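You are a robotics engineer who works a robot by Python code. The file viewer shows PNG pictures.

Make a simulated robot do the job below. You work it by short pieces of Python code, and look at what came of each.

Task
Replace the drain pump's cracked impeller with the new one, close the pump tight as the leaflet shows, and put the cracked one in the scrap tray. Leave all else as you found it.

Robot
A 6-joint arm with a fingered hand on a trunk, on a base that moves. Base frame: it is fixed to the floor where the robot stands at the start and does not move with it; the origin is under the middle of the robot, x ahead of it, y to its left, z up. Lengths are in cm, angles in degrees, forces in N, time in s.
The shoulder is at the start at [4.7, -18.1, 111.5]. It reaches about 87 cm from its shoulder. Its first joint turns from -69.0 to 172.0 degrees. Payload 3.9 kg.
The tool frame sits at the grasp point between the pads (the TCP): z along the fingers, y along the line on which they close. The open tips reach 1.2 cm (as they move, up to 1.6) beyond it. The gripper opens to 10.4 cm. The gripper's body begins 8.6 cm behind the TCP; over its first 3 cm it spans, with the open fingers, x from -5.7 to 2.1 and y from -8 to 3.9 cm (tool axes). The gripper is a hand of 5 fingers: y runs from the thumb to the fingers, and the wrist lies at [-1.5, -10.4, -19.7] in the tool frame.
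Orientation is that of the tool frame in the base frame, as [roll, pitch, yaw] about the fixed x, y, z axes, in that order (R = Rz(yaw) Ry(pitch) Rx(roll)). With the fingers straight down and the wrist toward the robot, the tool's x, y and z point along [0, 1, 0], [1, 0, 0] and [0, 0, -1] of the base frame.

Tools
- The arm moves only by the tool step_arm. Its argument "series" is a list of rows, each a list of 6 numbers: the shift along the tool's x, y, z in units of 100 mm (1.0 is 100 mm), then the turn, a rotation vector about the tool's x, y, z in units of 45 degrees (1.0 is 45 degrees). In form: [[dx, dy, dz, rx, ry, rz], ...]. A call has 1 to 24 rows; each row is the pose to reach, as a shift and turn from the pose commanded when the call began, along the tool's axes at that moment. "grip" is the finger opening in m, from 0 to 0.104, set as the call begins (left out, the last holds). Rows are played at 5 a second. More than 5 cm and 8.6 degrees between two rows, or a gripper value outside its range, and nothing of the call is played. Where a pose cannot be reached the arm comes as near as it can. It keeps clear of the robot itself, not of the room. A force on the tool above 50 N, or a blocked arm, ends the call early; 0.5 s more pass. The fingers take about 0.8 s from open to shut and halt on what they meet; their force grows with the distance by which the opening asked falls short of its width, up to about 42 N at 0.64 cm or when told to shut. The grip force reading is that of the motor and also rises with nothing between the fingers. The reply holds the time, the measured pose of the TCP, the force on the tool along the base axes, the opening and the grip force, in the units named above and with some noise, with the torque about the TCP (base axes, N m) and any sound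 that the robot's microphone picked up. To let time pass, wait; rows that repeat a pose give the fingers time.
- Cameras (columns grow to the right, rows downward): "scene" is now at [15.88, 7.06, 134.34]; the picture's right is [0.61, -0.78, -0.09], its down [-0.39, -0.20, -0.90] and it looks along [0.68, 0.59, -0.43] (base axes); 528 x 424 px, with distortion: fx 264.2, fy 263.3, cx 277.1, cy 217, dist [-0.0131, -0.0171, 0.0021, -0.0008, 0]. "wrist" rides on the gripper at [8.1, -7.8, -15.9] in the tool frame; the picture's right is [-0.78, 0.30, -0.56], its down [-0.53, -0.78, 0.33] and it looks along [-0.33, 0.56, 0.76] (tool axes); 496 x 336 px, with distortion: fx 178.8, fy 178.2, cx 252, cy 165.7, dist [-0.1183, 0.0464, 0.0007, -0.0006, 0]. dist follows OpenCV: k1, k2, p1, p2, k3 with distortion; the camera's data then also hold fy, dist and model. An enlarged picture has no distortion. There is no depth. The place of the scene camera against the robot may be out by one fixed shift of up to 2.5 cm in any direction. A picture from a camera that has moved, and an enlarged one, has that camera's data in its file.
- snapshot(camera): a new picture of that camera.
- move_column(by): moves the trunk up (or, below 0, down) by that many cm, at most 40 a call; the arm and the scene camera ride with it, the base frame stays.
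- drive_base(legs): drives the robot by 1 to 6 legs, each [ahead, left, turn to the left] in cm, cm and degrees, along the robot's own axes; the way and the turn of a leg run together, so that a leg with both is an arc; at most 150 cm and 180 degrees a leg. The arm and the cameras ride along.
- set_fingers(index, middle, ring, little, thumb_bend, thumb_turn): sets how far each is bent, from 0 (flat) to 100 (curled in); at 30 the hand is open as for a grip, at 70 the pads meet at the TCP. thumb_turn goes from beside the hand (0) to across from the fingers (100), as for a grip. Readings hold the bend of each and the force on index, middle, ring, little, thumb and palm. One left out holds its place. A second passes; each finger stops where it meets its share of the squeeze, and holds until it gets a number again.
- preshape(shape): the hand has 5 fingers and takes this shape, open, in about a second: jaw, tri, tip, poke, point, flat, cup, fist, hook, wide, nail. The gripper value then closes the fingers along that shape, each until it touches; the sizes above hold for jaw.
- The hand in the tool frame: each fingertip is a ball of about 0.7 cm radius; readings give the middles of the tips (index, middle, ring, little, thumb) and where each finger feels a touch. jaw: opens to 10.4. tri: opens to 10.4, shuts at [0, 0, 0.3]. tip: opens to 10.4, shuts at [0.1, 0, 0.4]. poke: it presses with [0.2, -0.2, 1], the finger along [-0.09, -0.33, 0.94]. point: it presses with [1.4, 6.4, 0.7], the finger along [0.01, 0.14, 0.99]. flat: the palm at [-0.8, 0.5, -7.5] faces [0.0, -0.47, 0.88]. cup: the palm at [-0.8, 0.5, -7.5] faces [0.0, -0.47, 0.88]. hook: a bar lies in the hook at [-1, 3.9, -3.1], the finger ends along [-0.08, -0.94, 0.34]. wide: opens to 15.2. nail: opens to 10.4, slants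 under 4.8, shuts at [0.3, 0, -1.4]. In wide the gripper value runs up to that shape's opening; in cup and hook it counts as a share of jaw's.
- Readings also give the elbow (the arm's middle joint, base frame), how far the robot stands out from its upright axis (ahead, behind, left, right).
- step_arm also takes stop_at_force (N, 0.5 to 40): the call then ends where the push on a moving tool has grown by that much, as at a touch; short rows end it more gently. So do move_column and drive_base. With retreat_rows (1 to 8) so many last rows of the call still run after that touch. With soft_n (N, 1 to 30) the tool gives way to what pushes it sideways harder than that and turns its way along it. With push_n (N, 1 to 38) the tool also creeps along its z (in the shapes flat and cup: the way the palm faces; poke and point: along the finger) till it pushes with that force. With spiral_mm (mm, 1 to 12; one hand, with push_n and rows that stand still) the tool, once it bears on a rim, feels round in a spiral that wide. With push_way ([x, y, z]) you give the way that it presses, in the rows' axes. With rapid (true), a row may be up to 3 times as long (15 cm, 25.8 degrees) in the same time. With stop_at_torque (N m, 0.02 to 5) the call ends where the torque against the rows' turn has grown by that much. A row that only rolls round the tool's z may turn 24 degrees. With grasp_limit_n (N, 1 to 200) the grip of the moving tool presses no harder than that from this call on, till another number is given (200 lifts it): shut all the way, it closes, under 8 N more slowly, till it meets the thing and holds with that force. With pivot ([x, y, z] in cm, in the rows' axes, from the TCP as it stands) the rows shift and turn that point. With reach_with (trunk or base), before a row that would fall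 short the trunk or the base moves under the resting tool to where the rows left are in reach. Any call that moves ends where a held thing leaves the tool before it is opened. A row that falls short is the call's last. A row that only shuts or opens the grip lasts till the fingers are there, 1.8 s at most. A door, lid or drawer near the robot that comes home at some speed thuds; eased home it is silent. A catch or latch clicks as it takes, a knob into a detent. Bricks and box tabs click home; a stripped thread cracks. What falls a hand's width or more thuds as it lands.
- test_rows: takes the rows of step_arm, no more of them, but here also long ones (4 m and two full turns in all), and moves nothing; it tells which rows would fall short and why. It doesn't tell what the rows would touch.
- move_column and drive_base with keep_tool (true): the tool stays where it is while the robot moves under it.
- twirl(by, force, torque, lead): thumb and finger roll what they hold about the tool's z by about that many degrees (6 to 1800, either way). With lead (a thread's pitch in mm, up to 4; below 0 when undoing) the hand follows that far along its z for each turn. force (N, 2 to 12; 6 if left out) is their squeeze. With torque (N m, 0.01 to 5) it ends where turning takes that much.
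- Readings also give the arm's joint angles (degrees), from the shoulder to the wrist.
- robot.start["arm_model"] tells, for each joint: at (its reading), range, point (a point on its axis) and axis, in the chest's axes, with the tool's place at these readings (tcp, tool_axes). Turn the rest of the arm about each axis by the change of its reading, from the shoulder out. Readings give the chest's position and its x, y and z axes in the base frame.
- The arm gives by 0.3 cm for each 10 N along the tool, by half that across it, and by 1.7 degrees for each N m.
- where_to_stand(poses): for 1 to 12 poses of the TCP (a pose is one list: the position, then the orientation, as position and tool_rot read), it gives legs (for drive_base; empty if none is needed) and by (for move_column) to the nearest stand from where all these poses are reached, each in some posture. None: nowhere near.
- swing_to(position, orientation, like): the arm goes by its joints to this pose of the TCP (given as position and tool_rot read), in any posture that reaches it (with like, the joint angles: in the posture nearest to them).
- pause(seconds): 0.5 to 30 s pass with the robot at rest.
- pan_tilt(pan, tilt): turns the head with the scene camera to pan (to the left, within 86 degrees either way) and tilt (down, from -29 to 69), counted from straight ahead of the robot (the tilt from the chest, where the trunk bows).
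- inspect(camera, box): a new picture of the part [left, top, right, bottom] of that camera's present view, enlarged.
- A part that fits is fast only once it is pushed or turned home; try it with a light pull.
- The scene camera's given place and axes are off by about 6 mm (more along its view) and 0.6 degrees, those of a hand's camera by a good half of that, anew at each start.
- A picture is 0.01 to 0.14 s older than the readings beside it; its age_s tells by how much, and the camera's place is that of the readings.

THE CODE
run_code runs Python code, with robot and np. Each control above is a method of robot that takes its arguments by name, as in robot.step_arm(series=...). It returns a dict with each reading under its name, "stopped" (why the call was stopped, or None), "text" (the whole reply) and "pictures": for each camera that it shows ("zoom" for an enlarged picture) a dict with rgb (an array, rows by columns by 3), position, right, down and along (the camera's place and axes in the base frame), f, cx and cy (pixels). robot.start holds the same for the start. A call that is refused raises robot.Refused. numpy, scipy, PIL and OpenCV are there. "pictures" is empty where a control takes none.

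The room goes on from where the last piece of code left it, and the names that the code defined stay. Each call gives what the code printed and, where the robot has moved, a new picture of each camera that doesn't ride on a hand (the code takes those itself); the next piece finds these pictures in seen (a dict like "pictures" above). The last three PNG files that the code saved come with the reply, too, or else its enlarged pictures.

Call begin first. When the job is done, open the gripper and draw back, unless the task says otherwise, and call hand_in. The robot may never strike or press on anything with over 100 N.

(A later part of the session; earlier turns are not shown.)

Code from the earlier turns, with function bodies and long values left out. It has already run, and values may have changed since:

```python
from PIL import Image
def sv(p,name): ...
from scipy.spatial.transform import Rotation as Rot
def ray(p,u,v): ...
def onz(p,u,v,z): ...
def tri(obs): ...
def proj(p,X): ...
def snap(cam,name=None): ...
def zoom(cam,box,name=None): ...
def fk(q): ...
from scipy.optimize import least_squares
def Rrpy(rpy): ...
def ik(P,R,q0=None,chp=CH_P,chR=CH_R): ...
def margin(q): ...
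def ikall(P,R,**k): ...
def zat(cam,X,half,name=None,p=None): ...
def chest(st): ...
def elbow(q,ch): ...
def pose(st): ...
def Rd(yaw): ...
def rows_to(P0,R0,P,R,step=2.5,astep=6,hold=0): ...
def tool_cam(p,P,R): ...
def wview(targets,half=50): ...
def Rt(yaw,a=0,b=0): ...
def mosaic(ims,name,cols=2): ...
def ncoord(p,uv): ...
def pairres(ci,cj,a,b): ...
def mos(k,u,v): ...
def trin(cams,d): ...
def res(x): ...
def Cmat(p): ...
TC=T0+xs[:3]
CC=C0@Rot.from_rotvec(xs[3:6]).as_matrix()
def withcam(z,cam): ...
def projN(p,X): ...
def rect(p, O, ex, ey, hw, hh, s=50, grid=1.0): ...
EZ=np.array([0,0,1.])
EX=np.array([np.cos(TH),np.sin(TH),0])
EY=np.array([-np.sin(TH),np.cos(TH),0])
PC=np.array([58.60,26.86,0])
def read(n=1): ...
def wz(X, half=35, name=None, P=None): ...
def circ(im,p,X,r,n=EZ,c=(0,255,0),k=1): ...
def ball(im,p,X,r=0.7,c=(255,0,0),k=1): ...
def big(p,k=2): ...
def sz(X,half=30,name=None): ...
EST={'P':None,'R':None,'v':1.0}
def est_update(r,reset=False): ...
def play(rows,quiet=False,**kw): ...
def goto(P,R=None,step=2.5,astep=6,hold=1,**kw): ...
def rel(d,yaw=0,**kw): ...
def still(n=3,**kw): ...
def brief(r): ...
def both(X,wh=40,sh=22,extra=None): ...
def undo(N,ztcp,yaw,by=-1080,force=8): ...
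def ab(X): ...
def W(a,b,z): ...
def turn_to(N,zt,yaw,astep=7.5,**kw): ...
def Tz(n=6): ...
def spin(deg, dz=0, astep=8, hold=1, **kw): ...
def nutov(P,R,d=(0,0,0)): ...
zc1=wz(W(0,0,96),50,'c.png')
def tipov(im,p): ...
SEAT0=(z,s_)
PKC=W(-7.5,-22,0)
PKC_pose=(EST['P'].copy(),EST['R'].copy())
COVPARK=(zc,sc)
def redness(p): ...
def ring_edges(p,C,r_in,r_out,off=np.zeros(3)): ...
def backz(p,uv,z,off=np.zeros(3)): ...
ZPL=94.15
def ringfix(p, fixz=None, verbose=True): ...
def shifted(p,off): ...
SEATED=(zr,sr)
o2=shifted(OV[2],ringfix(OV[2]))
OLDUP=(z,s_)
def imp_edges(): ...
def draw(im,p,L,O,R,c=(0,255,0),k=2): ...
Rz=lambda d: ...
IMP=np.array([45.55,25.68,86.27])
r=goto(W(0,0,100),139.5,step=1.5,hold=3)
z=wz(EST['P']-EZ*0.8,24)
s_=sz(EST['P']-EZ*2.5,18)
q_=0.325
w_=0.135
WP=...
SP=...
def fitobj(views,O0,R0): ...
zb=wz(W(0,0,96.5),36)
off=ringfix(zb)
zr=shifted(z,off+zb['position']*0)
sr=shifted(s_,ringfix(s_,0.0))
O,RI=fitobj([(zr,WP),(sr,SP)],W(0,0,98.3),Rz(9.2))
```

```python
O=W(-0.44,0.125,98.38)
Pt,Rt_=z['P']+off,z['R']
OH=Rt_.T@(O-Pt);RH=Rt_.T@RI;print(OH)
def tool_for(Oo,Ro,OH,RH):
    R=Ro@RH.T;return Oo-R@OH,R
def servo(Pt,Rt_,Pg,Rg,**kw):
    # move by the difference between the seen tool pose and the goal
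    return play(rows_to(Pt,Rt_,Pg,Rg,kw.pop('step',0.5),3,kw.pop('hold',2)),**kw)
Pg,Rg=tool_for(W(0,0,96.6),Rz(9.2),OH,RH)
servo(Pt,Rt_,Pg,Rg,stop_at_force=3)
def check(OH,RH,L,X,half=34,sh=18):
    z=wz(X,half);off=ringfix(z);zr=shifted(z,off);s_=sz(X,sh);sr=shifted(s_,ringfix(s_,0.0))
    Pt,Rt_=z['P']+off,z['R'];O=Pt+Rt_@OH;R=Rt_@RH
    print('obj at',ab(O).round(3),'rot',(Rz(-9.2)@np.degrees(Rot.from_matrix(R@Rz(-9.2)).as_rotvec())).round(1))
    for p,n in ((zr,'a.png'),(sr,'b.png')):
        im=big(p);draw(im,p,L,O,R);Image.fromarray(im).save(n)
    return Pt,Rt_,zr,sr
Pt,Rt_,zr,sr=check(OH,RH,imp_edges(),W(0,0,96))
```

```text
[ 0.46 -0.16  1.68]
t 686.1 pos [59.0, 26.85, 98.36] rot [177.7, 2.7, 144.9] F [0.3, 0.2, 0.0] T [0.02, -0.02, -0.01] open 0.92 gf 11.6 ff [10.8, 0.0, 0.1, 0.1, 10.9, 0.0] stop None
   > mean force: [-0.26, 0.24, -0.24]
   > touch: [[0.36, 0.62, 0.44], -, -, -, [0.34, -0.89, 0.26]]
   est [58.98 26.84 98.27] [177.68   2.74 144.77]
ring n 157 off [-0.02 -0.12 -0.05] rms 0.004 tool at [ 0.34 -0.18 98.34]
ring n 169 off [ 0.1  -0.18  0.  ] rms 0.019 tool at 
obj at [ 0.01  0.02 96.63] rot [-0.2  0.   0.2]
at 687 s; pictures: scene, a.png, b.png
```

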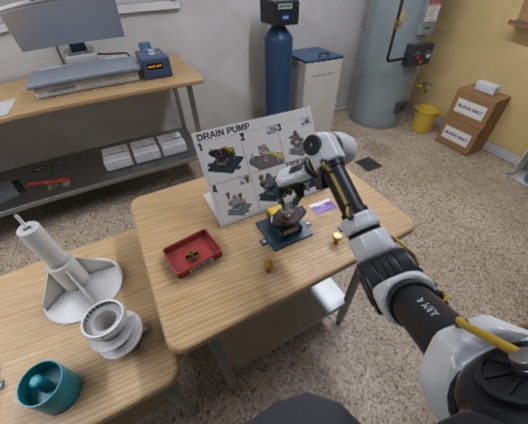

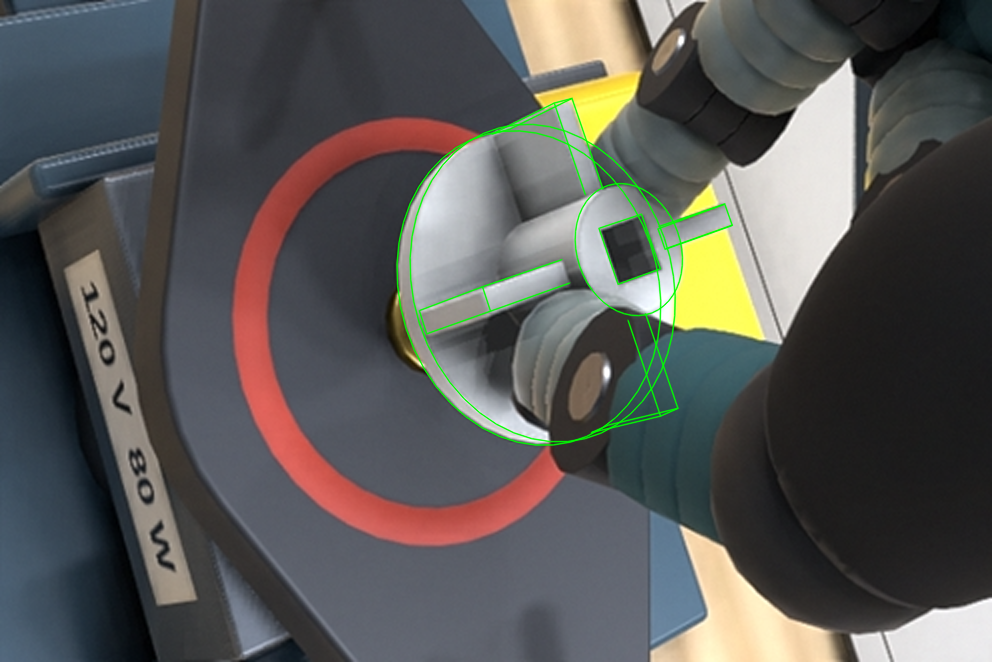

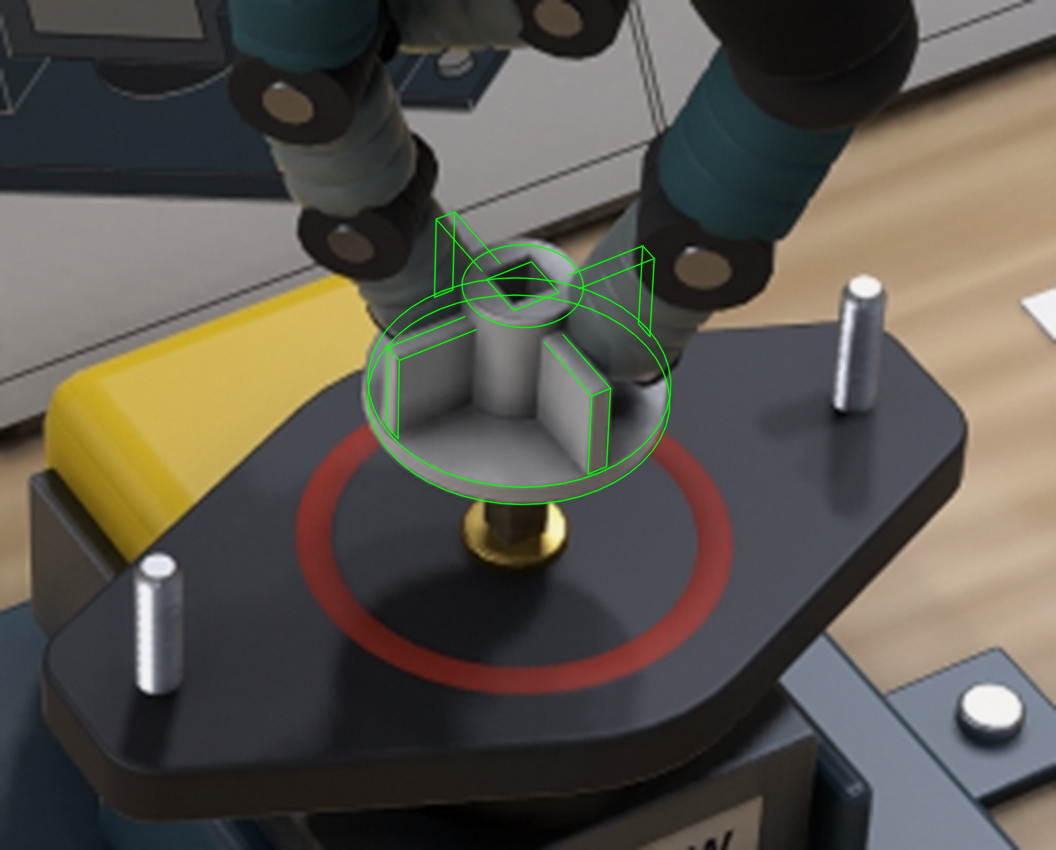

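```python
r=rel(-0.02*EY-0.015*EX-1.2*EZ,step=0.08,hold=3,stop_at_force=3.5)
Pt,Rt_,zr,sr=check(OH,RH,imp_edges(),W(0,0,96))
```

```text
t 690.6 pos [59.04, 26.87, 97.01] rot [177.8, 2.7, 144.8] F [-0.5, 0.7, -0.8] T [-0.01, 0.0, 0.01] open 0.92 gf 11.7 ff [10.6, 0.0, 0.0, 0.0, 11.2, 0.0] stop None
   > mean force: [-0.96, 0.03, 0.45]
   > touch: [[0.38, 0.52, 0.37], -, -, -, [0.3, -0.93, 0.35]]
   est [58.99 26.83 97.05] [177.72   2.73 144.78]
ring n 146 off [-0.06 -0.21  0.08] rms 0.004 tool at [ 0.34 -0.25 97.09]
ring n 161 off [ 0.09 -0.18  0.  ] rms 0.02 tool at 
obj at [ 0.   -0.05 95.38] rot [-0.2  0.2  0.1]
at 691 s; pictures: scene, a.png, b.png
```

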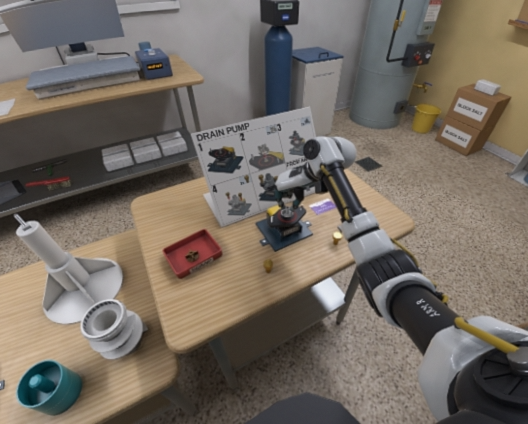

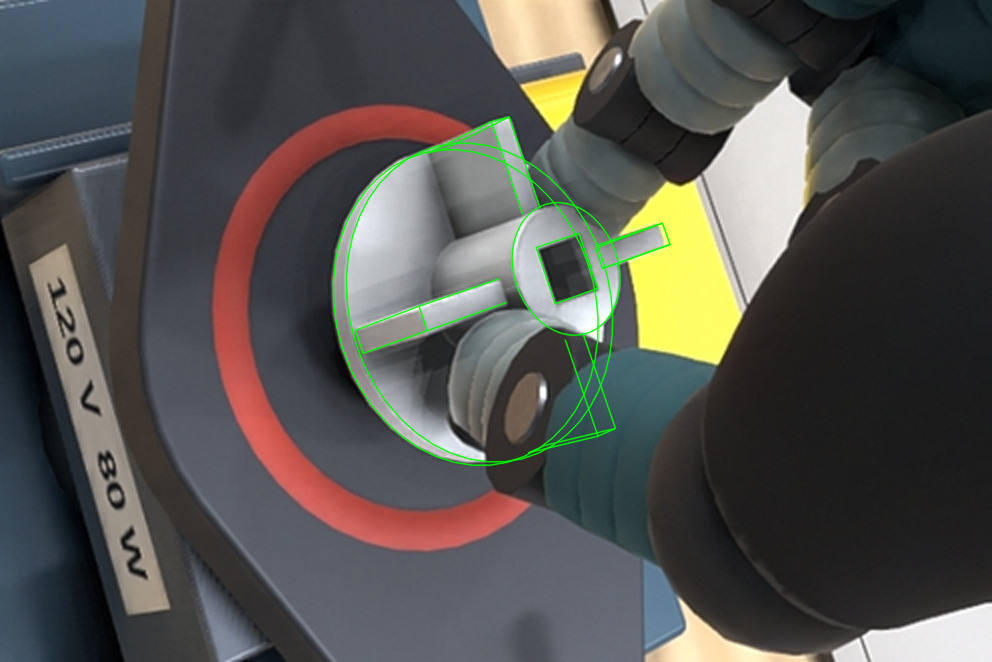

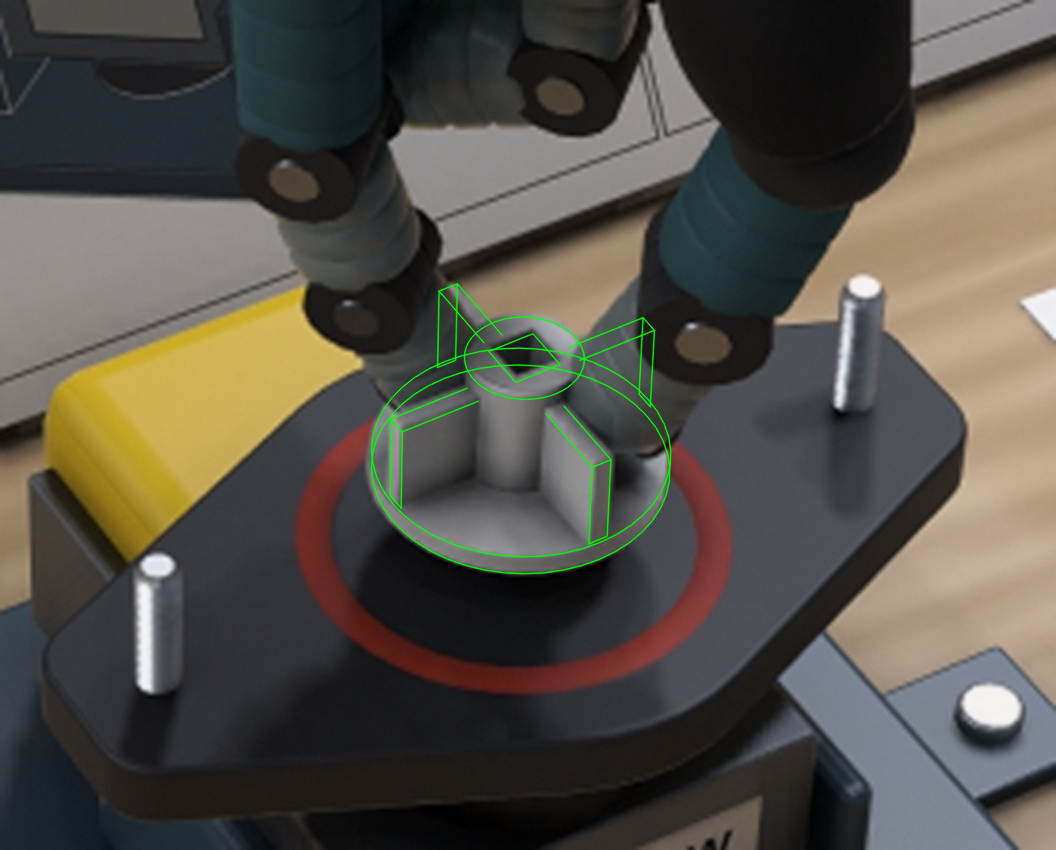

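```python
r=rel([-0.02,0,-1.3],step=0.08,hold=3,stop_at_force=6)
r=still(4)
Pt,Rt_,zr,sr=check(OH,RH,imp_edges(),W(0,0,96))
```

```text
t 695.4 pos [58.89, 26.8, 96.06] rot [177.8, 2.8, 145.0] F [-1.3, 1.6, 3.1] T [0.01, -0.01, -0.01] open 0.92 gf 11.8 ff [11.8, 0.1, 0.1, 0.1, 12.1, 0.0] stop None
   > mean force: [-1.66, 0.91, 3.06]
   > touch: [[0.38, 0.62, 0.42], -, -, -, [0.28, -0.86, 0.23]]
   est [58.95 26.83 95.83] [177.74   2.75 144.84]
t 696.2 pos [58.9, 26.77, 96.06] rot [177.8, 2.8, 145.0] F [-1.4, 0.4, 3.7] T [0.0, 0.02, 0.01] open 0.95 gf 11.3 ff [12.2, 0.0, 0.1, 0.1, 12.5, 0.0] stop None
   > mean force: [-1.81, 0.92, 3.5]
   > touch: [[0.37, 0.59, 0.42], -, -, -, [0.42, -0.96, 0.37]]
   est [58.94 26.81 95.89] [177.75   2.76 144.88]
ring n 145 off [ 0.06 -0.13  0.06] rms 0.004 tool at [ 0.32 -0.27 96.12]
ring n 159 off [ 0.1  -0.19  0.  ] rms 0.02 tool at 
obj at [-0.02 -0.07 94.42] rot [-0.2  0.1  0.3]
at 697 s; pictures: scene, a.png, b.png
```

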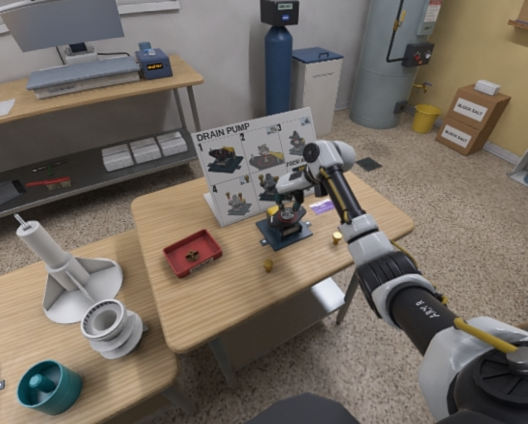

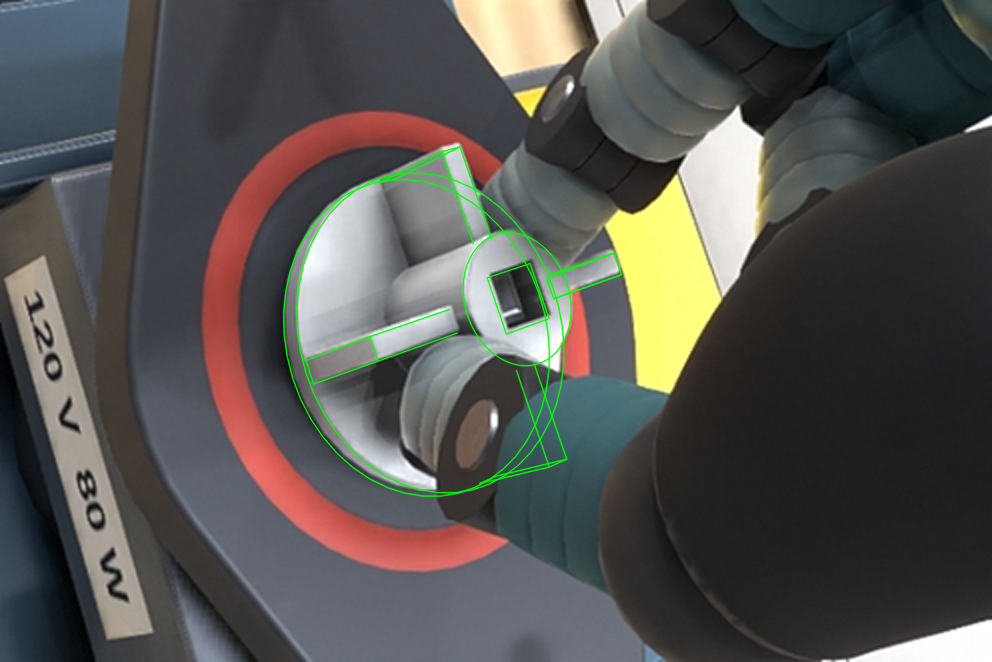

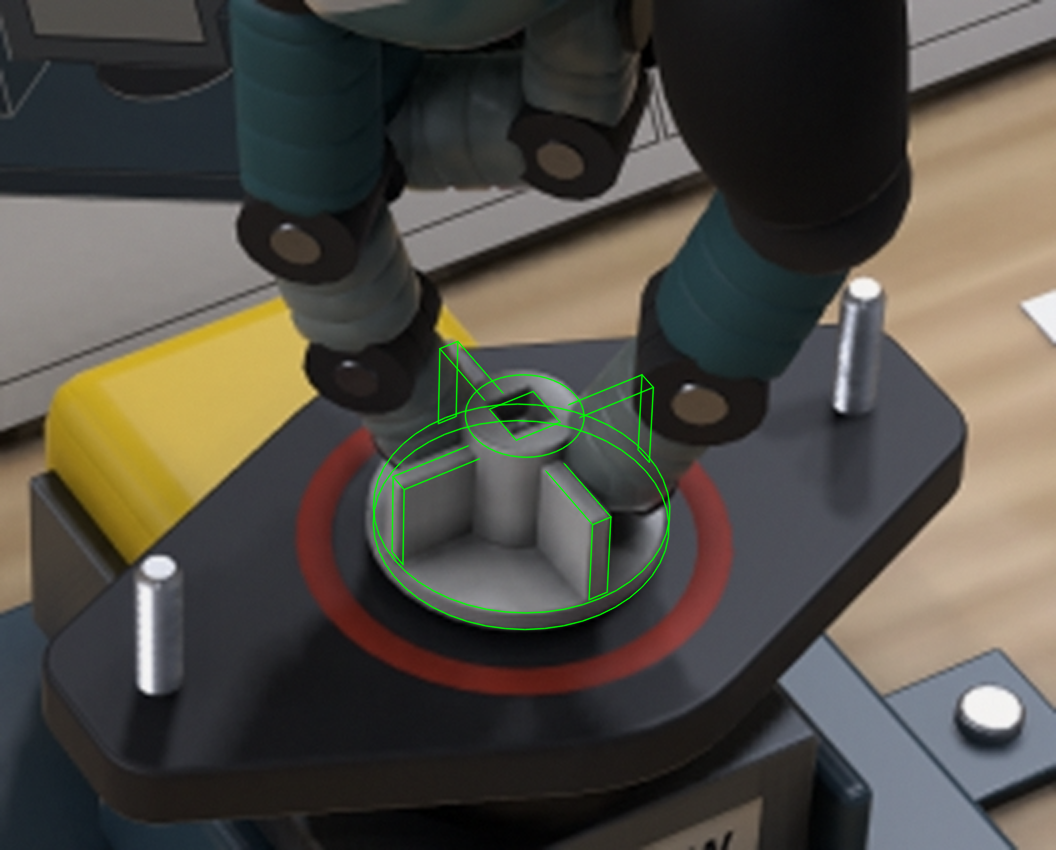

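```python
r=rel([-0.02,0.01,-0.15],step=0.05,hold=4)
r=rel([0,0,0.3],step=0.1,hold=3)
still(4,grip=0.03,quiet=True)
rel([0,0,3.5],step=0.5,quiet=True)
goto(W(-5,-7,100),99.2,quiet=True);goto(W(-5,-7,98),99.2,quiet=True)
n2=wz(W(0,0,95.5),32);n2=shifted(n2,ringfix(n2));s_=sz(W(0,0,95.5),18);sr=shifted(s_,ringfix(s_,0.0))
mosaic([rect(p,W(-0.135,0,95.3),-EY,EZ,2.5,2,110,0.5) for p in (o2,n2,SEATED[1],sr)],'a.png')
mosaic([n2,sr],'b.png')
```

```text
t 698.4 pos [58.88, 26.79, 96.03] rot [177.8, 3.0, 144.9] F [-0.7, -0.9, 4.5] T [0.01, 0.01, 0.02] open 0.95 gf 12.0 ff [12.0, 0.0, 0.0, 0.1, 13.0, 0.0] stop None
   > mean force: [-0.45, -0.59, 4.95]
   > touch: [[0.43, 0.65, 0.44], -, -, -, [0.39, -0.87, 0.27]]
   est [58.91 26.81 95.8 ] [177.76   2.81 144.88]
t 699.7 pos [58.92, 26.73, 96.24] rot [177.8, 2.8, 144.9] F [0.3, 0.7, 3.0] T [-0.03, 0.0, 0.02] open 0.95 gf 11.9 ff [12.3, 0.0, 0.1, 0.1, 11.9, 0.0] stop None
   > mean force: [0.56, 0.15, 2.31]
   > touch: [[0.36, 0.62, 0.36], -, -, -, [0.45, -0.87, 0.32]]
   est [58.91 26.8  96.13] [177.77   2.81 144.89]
ring n 212 off [-0.12  0.03 -0.03] rms 0.004 tool at [-5.11 -6.87 97.82]
ring n 180 off [ 0.06 -0.18  0.  ] rms 0.016 tool at
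at 707 s; pictures: scene, a.png, b.png
```

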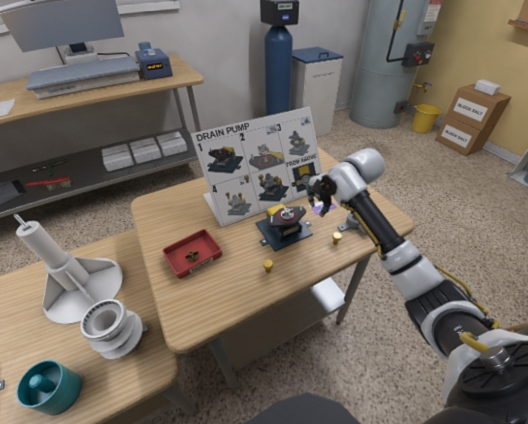

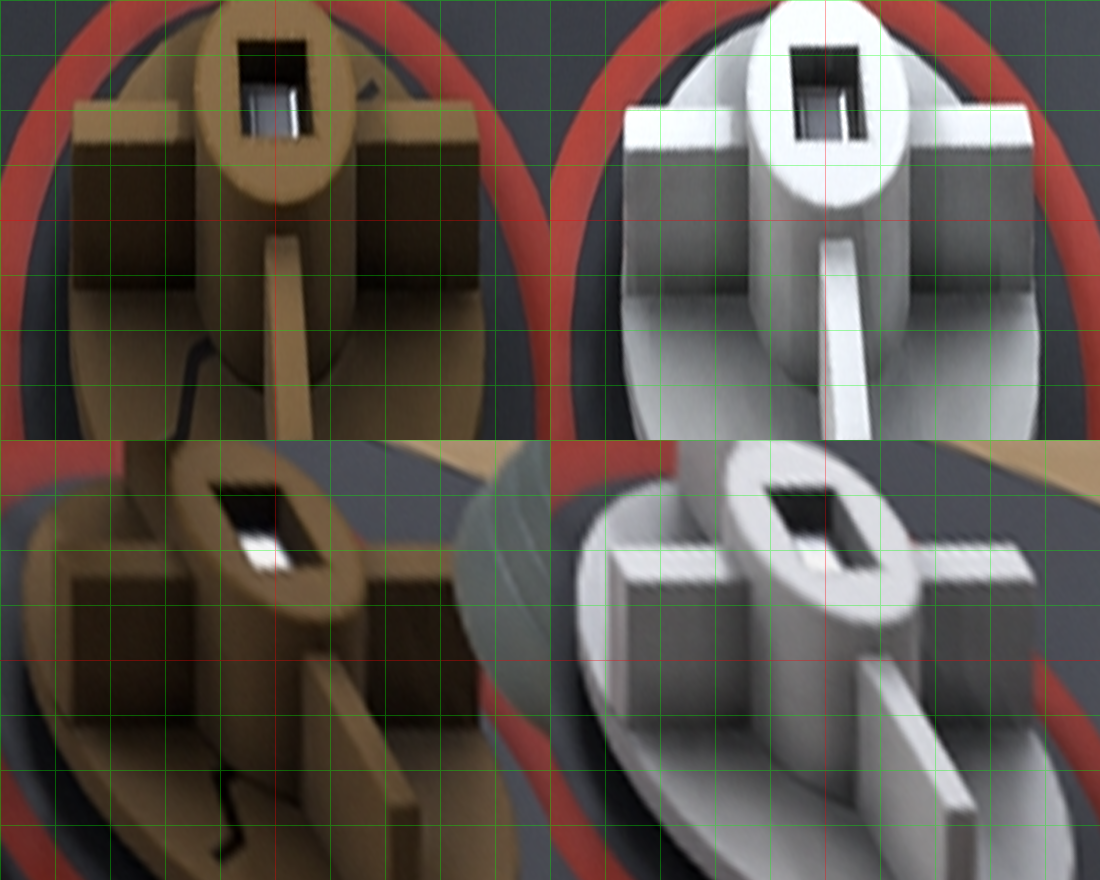

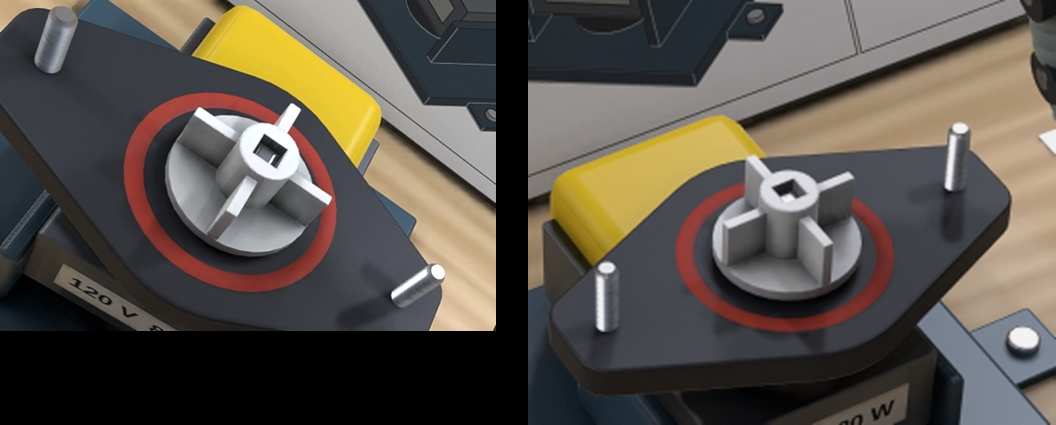

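```python
ou=shifted(OLDUP[0],ringfix(OLDUP[0]))
for nm,obs in {'L':[(n2,60,17),(ou,368/2,25/2),(sr,607-528,268),(o2,63,21)],'R':[(n2,436,272),(ou,574/2,636/2),(sr,959-528,129),(o2,436,273)]}.items():
    X,e=tri(obs);print(nm,ab(X),e)
mosaic([rect(zc1,W(0,0,94.95),-EY,EX,7.5,2,70,0.5),rect(SEAT0[0],W(0,0,94.95),-EY,EX,7.5,2,70,0.5),rect(ou,W(0,0,94.15),-EY,EX,7.5,2,70,0.5),rect(ou,W(0,0,96.15),-EY,EX,7.5,2,70,0.5)],'a.png',1)
```

```text
ring n 160 off [ 0.03 -0.27  0.06] rms 0.003 tool at [  0.08  -0.2  101.12]
L [-0.04  5.16 96.11] [0.07, 0.03, 0.08, 0.04]
R [-0.02 -5.17 96.11] [0.04, 0.03, 0.02, 0.01]
at 707 s; pictures: a.png
```

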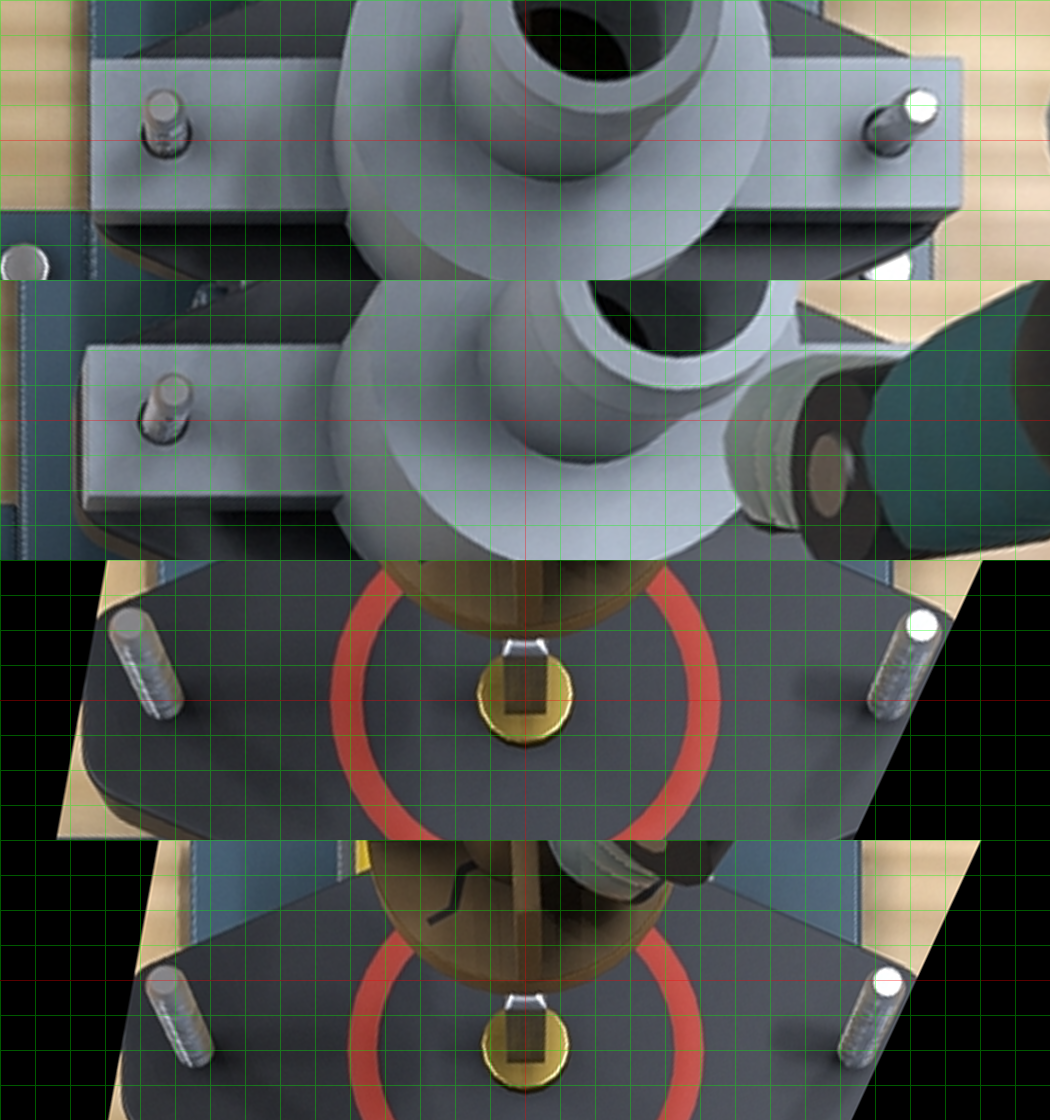

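```python
def cov_edges():
    L=[];t=np.linspace(0,2*np.pi,49);c=lambda r,h,y=0:np.c_[r*np.cos(t),y+r*np.sin(t),h+0*t]
    L+=[c(2.75,2.85),c(2.75,0)[12:37],c(1.05,5.95),c(0.35,0.8,5.17),c(0.35,0.8,-5.17)]
    for s in (1,-1):
        L.append(np.array([[1.07,s*2.55,.8],[1.07,s*6.23,.8],[-1.07,s*6.23,.8],[-1.07,s*2.55,.8]]))
        L.append(np.array([[-1.07,s*6.23,.8],[-1.07,s*6.23,0],[-1.07,s*2.55,0]]))
    return L
goto(PKC+EZ*100,99.3,quiet=True)
r=robot.preshape(shape='tri')
goto(PKC_pose[0]+EZ*4.5,99.3,grip=0.046,quiet=True)
r=goto(PKC_pose[0],99.3,step=0.6,stop_at_force=4)
z,s_=both(EST['P']-EZ*2,55,28)
def totool(p):
    q=dict(p);q['position']=TC;q['right'],q['down'],q['along']=CC.T;return q
mosaic([rect(totool(p),[0,0,3.8],[-1,0,0],[0,1,0],7,4,60,0.5) for p in (COVPARK[0],z)],'c.png',1)
```

```text
t 713.2 pos [54.62, 3.9, 90.73] rot [179.8, -0.1, 99.0] F [0.0, -0.2, -0.4] T [-0.01, -0.02, 0.01] open 4.5 gf 0.1 ff [0.0, 0.0, 0.0, 0.0, 0.0, 0.0] stop None
   est [54.56  3.97 90.77] [179.93  -0.03  99.2 ]
at 714 s; pictures: scene, a.png, b.png, c.png
```

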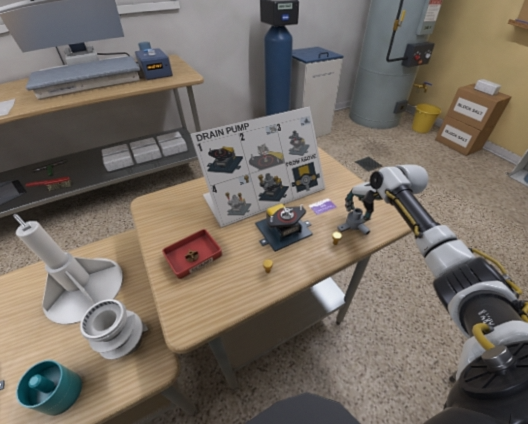

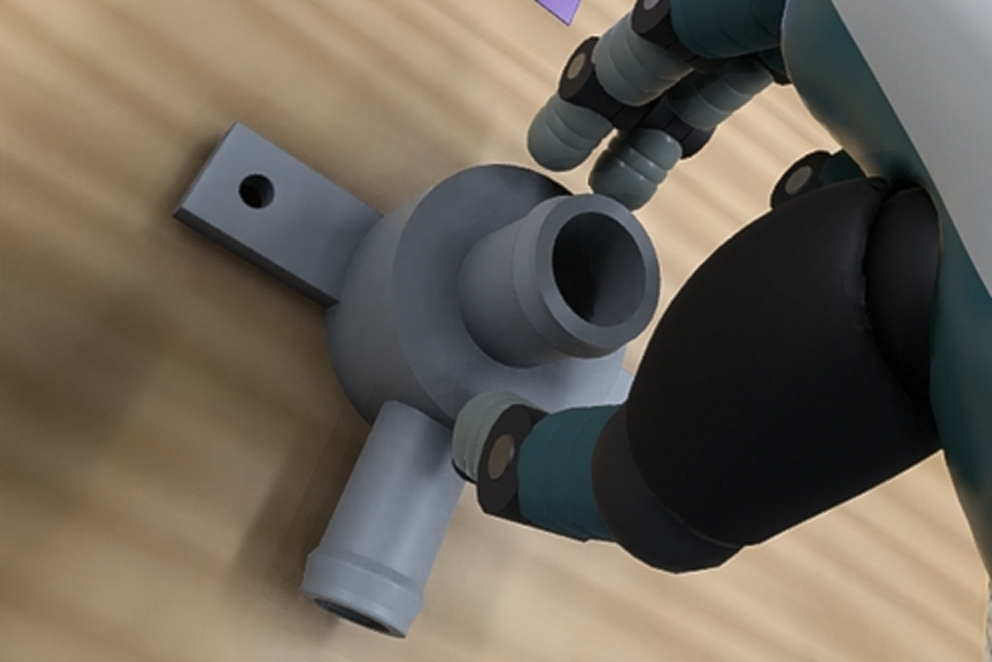

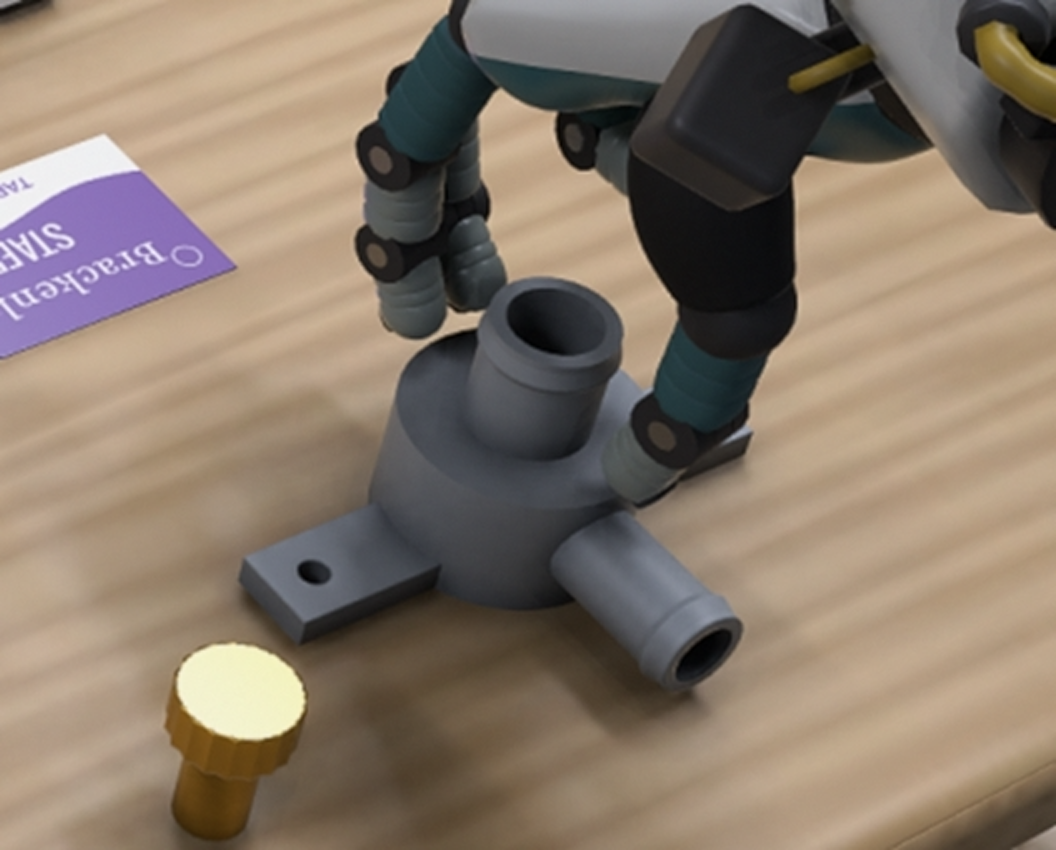

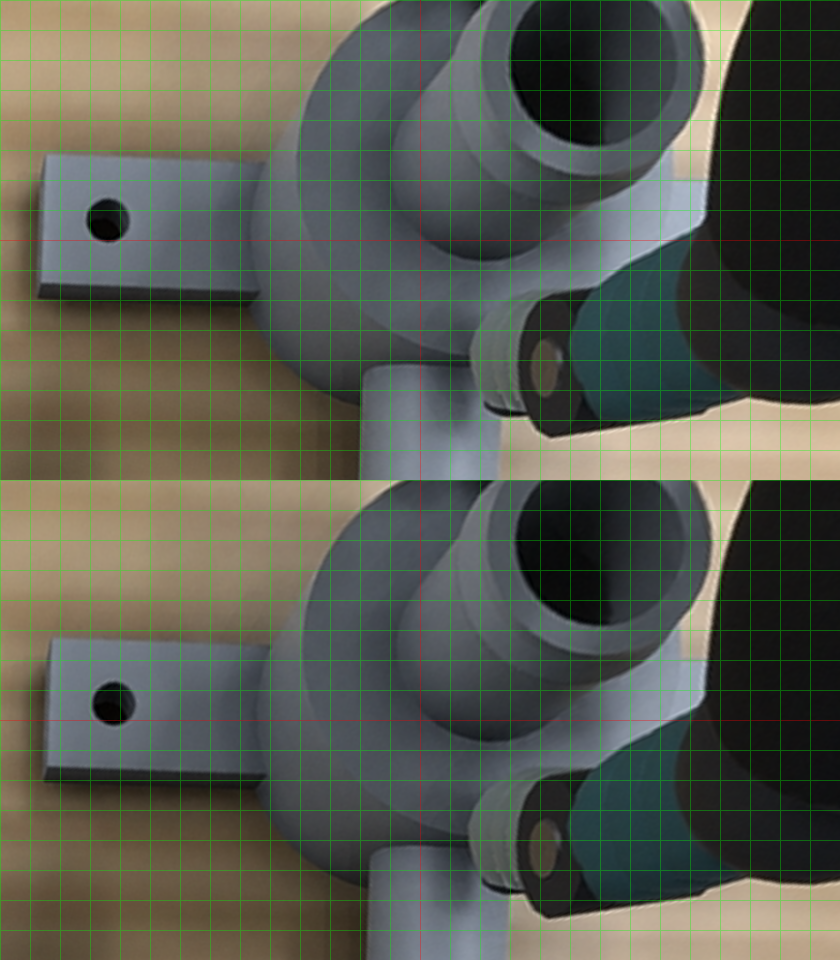

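```python
rel(-0.08*EY+0.04*EX,yaw=-2,quiet=True)
r=still(6,grip=0.0,grasp_limit_n=15)
rel([0,0,2],step=0.4,quiet=True);goto(EST['P']*[1,1,0]+EZ*104,99.2,step=1.5,quiet=True)
goto(W(0,0,104),99.2,step=1.5,quiet=True);r=goto(W(0,0,102.8),99.2,step=0.4,hold=3)
z=wz(W(0,0.5,97.5),48);s_=sz(W(0,0,98),24)
Image.fromarray(big(z,2)).save('a.png');Image.fromarray(big(s_,2)).save('b.png')
off=ringfix(z);offs=ringfix(s_,0.0)
```

```text
t 717.0 pos [54.68, 3.84, 90.69] rot [-179.8, 0.1, 97.5] F [0.7, -0.4, 1.5] T [0.02, -0.05, 0.02] open 1.69 gf 10.9 ff [6.6, 3.4, 0.1, 0.0, 10.3, 0.1] stop None
   > mean force: [-0.21, -0.08, 0.19]
   > touch: [[0.83, 1.11, 0.52], [-0.7, 1.04, 0.34], -, -, [0.19, -1.43, 0.3]]
   est [54.65  3.85 90.74] [-179.95    0.03   97.34]
t 725.6 pos [58.64, 26.93, 102.75] rot [179.8, -0.3, 99.0] F [0.8, 0.8, 0.2] T [-0.01, 0.01, -0.03] open 1.74 gf 9.9 ff [8.0, 3.7, 0.0, 0.1, 10.3, 0.0] stop None
   > mean force: [-0.34, -0.15, -0.61]
   > touch: [[0.72, 1.08, 0.53], [-0.71, 0.98, 0.34], -, -, [0.21, -1.35, 0.3]]
   est [ 58.61  26.88 102.78] [179.93  -0.1   99.13]
ring n 47 off [-0.18 -0.08  0.1 ] rms 0.004 tool at [ -0.14   0.01 102.86]
ring n 60 off [ 0.03 -0.21  0.  ] rms 0.013 tool at
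at 726 s; pictures: scene, a.png, b.png
```

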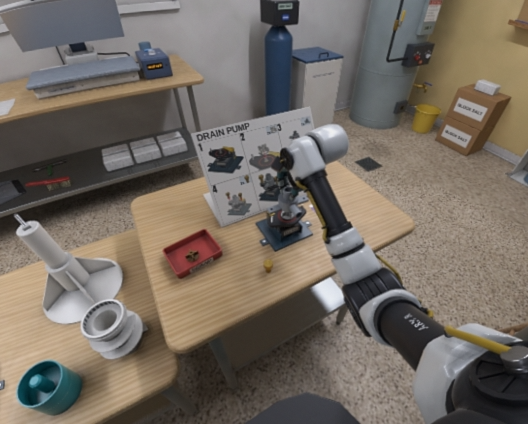

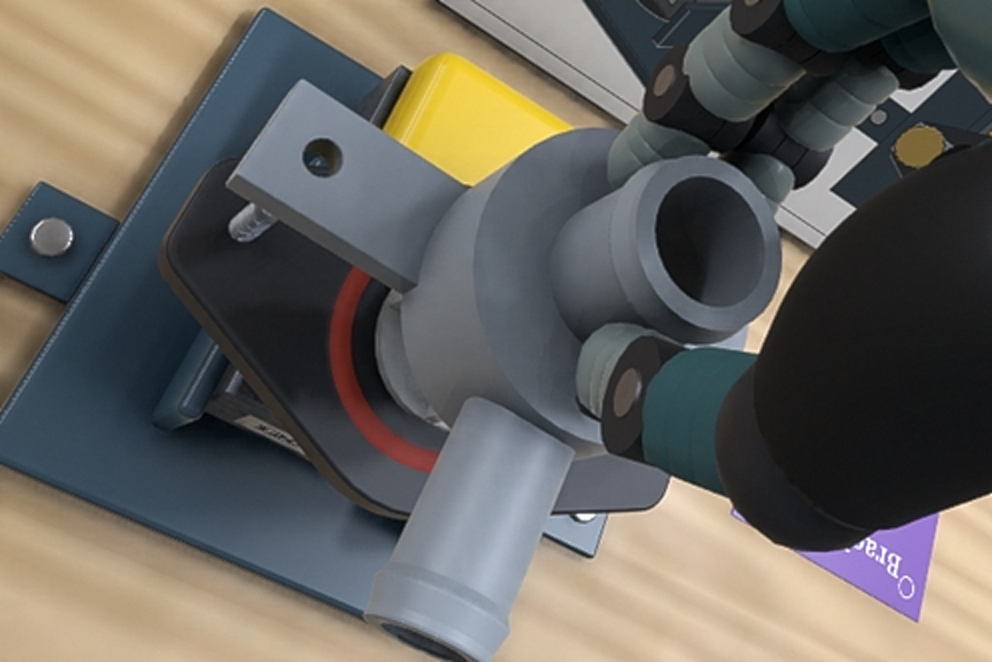

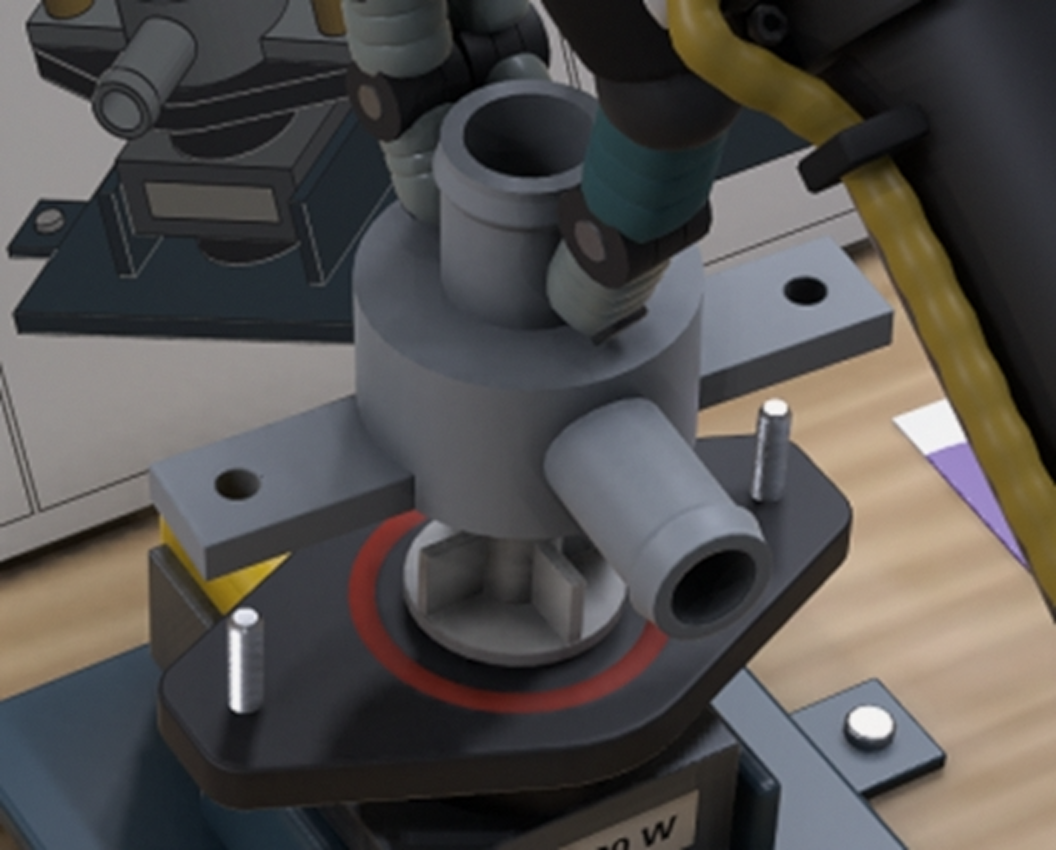

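```python
def scenefix(p,pts):
    p0=shifted(p,ringfix(p,0.0,False));E=ring_edges(p0,W(0,0,ZPL),2.33,2.78);C=Cmat(p0);o=np.array(p0['position']);c=W(0,0,95)
    def mk(x):
        Rr=Rot.from_rotvec(x[3:]).as_matrix();return withcam(p0,(c+Rr@(o-c)+x[:3],Rr@C))
    def f(x):
        q=mk(x);X=backz(q,E[:,1:],ZPL)
        return np.r_[(np.linalg.norm(X[:,:2]-PC[:2],axis=1)-np.where(E[:,0]==0,2.33,2.78))/0.03,np.concatenate([(projN(q,a)*2+.5-np.array(b))/0.7 for a,b in pts]),x[:3]/0.6,x[3:]/0.01]
    s=least_squares(f,np.zeros(6),loss='soft_l1');print('scenefix',s.x[:3],np.degrees(s.x[3:]),s.fun[len(E):-6]);return mk(s.x)
SL,SR=W(-0.02,5.17,96.12),W(-0.02,-5.17,96.12)
sr=scenefix(s_,[(SL,(245,616)),(SR,(775,407))]);zr=shifted(z,off)
WP=[((1.07,6.23,.8),(301,79)),((-1.07,6.23,.8),(232,174)),((-1.07,6.23,0),(226,186)),((0,5.17,.8),(322,158)),((0,0,5.95),(711,241))]
SP=[((0,5.17,.8),(237,484)),((0,-5.17,.8),(805,290)),((1.07,6.23,.8),(150,468)),((-1.07,6.23,.8),(205,548)),((-1.07,6.23,0),(206,580)),((1.07,-6.23,.8),(829,238)),((-1.07,-6.23,.8),(892,312)),((-1.07,-6.23,0),(891,344)),((0,0,5.95),(529,136))]
fitobj([(zr,WP)],W(0,0,98.2),Rz(9.2));fitobj([(sr,SP)],W(0,0,98.2),Rz(9.2))
O,RC=fitobj([(zr,WP),(sr,SP)],W(0,0,98.2),Rz(9.2))
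for p,n in ((zr,'a.png'),(sr,'b.png')):
    im=big(p);draw(im,p,cov_edges(),O,RC);Image.fromarray(im).save(n)
```

```text
scenefix [ 0.58 -0.23 -0.63] [-0.43 -0.16 -0.19] [-0.29  3.66  0.31  0.87]
O [-0.31  0.03 98.8 ] rot(a,b,z) [-3.5 -0.3 -4.1] rms 1.1
O [-0.07 -0.09 98.1 ] rot(a,b,z) [-1.3  1.6 -4.3] rms 1.6
O [-0.2   0.   98.24] rot(a,b,z) [-1.1  1.6 -4.1] rms 1.7
at 726 s; pictures: a.png, b.png
```

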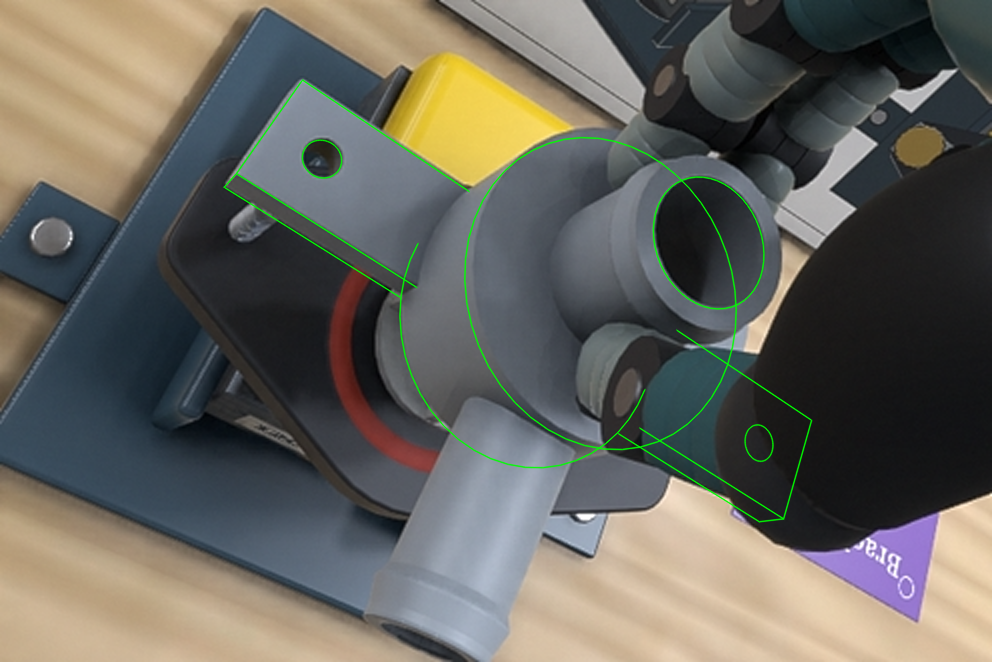

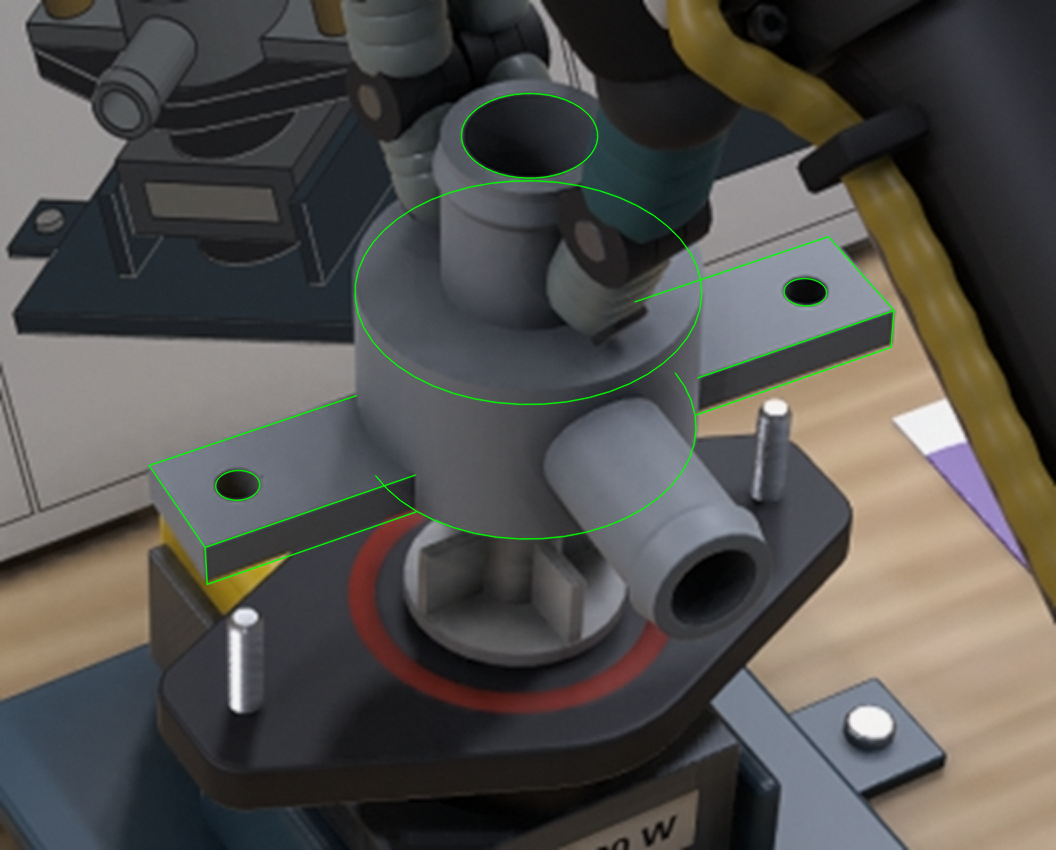

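```python
Pt,Rt_=z['P']+off,z['R']
OH=Rt_.T@(O-Pt);RH=Rt_.T@RC;print(OH)
Pg,Rg=tool_for(W(-0.02,0,96.55),Rz(9.2),OH,RH)
servo(Pt,Rt_,Pg,Rg,step=0.3,stop_at_force=3)
z=wz(W(0,1.5,96.5),40);s_=sz(W(0,0,96.8),22)
Image.fromarray(big(z,2)).save('a.png');Image.fromarray(big(s_,2)).save('b.png')
try: off=ringfix(z)
except Exception as e: print(e)
```

```text
[-0.03 -0.08  4.62]
t 727.9 pos [58.53, 26.68, 100.97] rot [178.0, -1.2, 103.4] F [-1.1, 0.5, -0.8] T [-0.01, 0.01, 0.02] open 1.71 gf 10.3 ff [7.5, 3.8, 0.0, 0.1, 9.9, 0.0] stop None
   > mean force: [0.37, 0.1, 0.04]
   > touch: [[0.74, 1.14, 0.51], [-0.64, 1.01, 0.28], -, -, [0.13, -1.56, 0.22]]
   est [ 58.63  26.76 101.06] [178.19  -1.14 103.27]
ring n 40 off [-0.11  0.08  0.23] rms 0.004 tool at [ -0.18  -0.07 101.21]
at 728 s; pictures: scene, a.png, b.png
```

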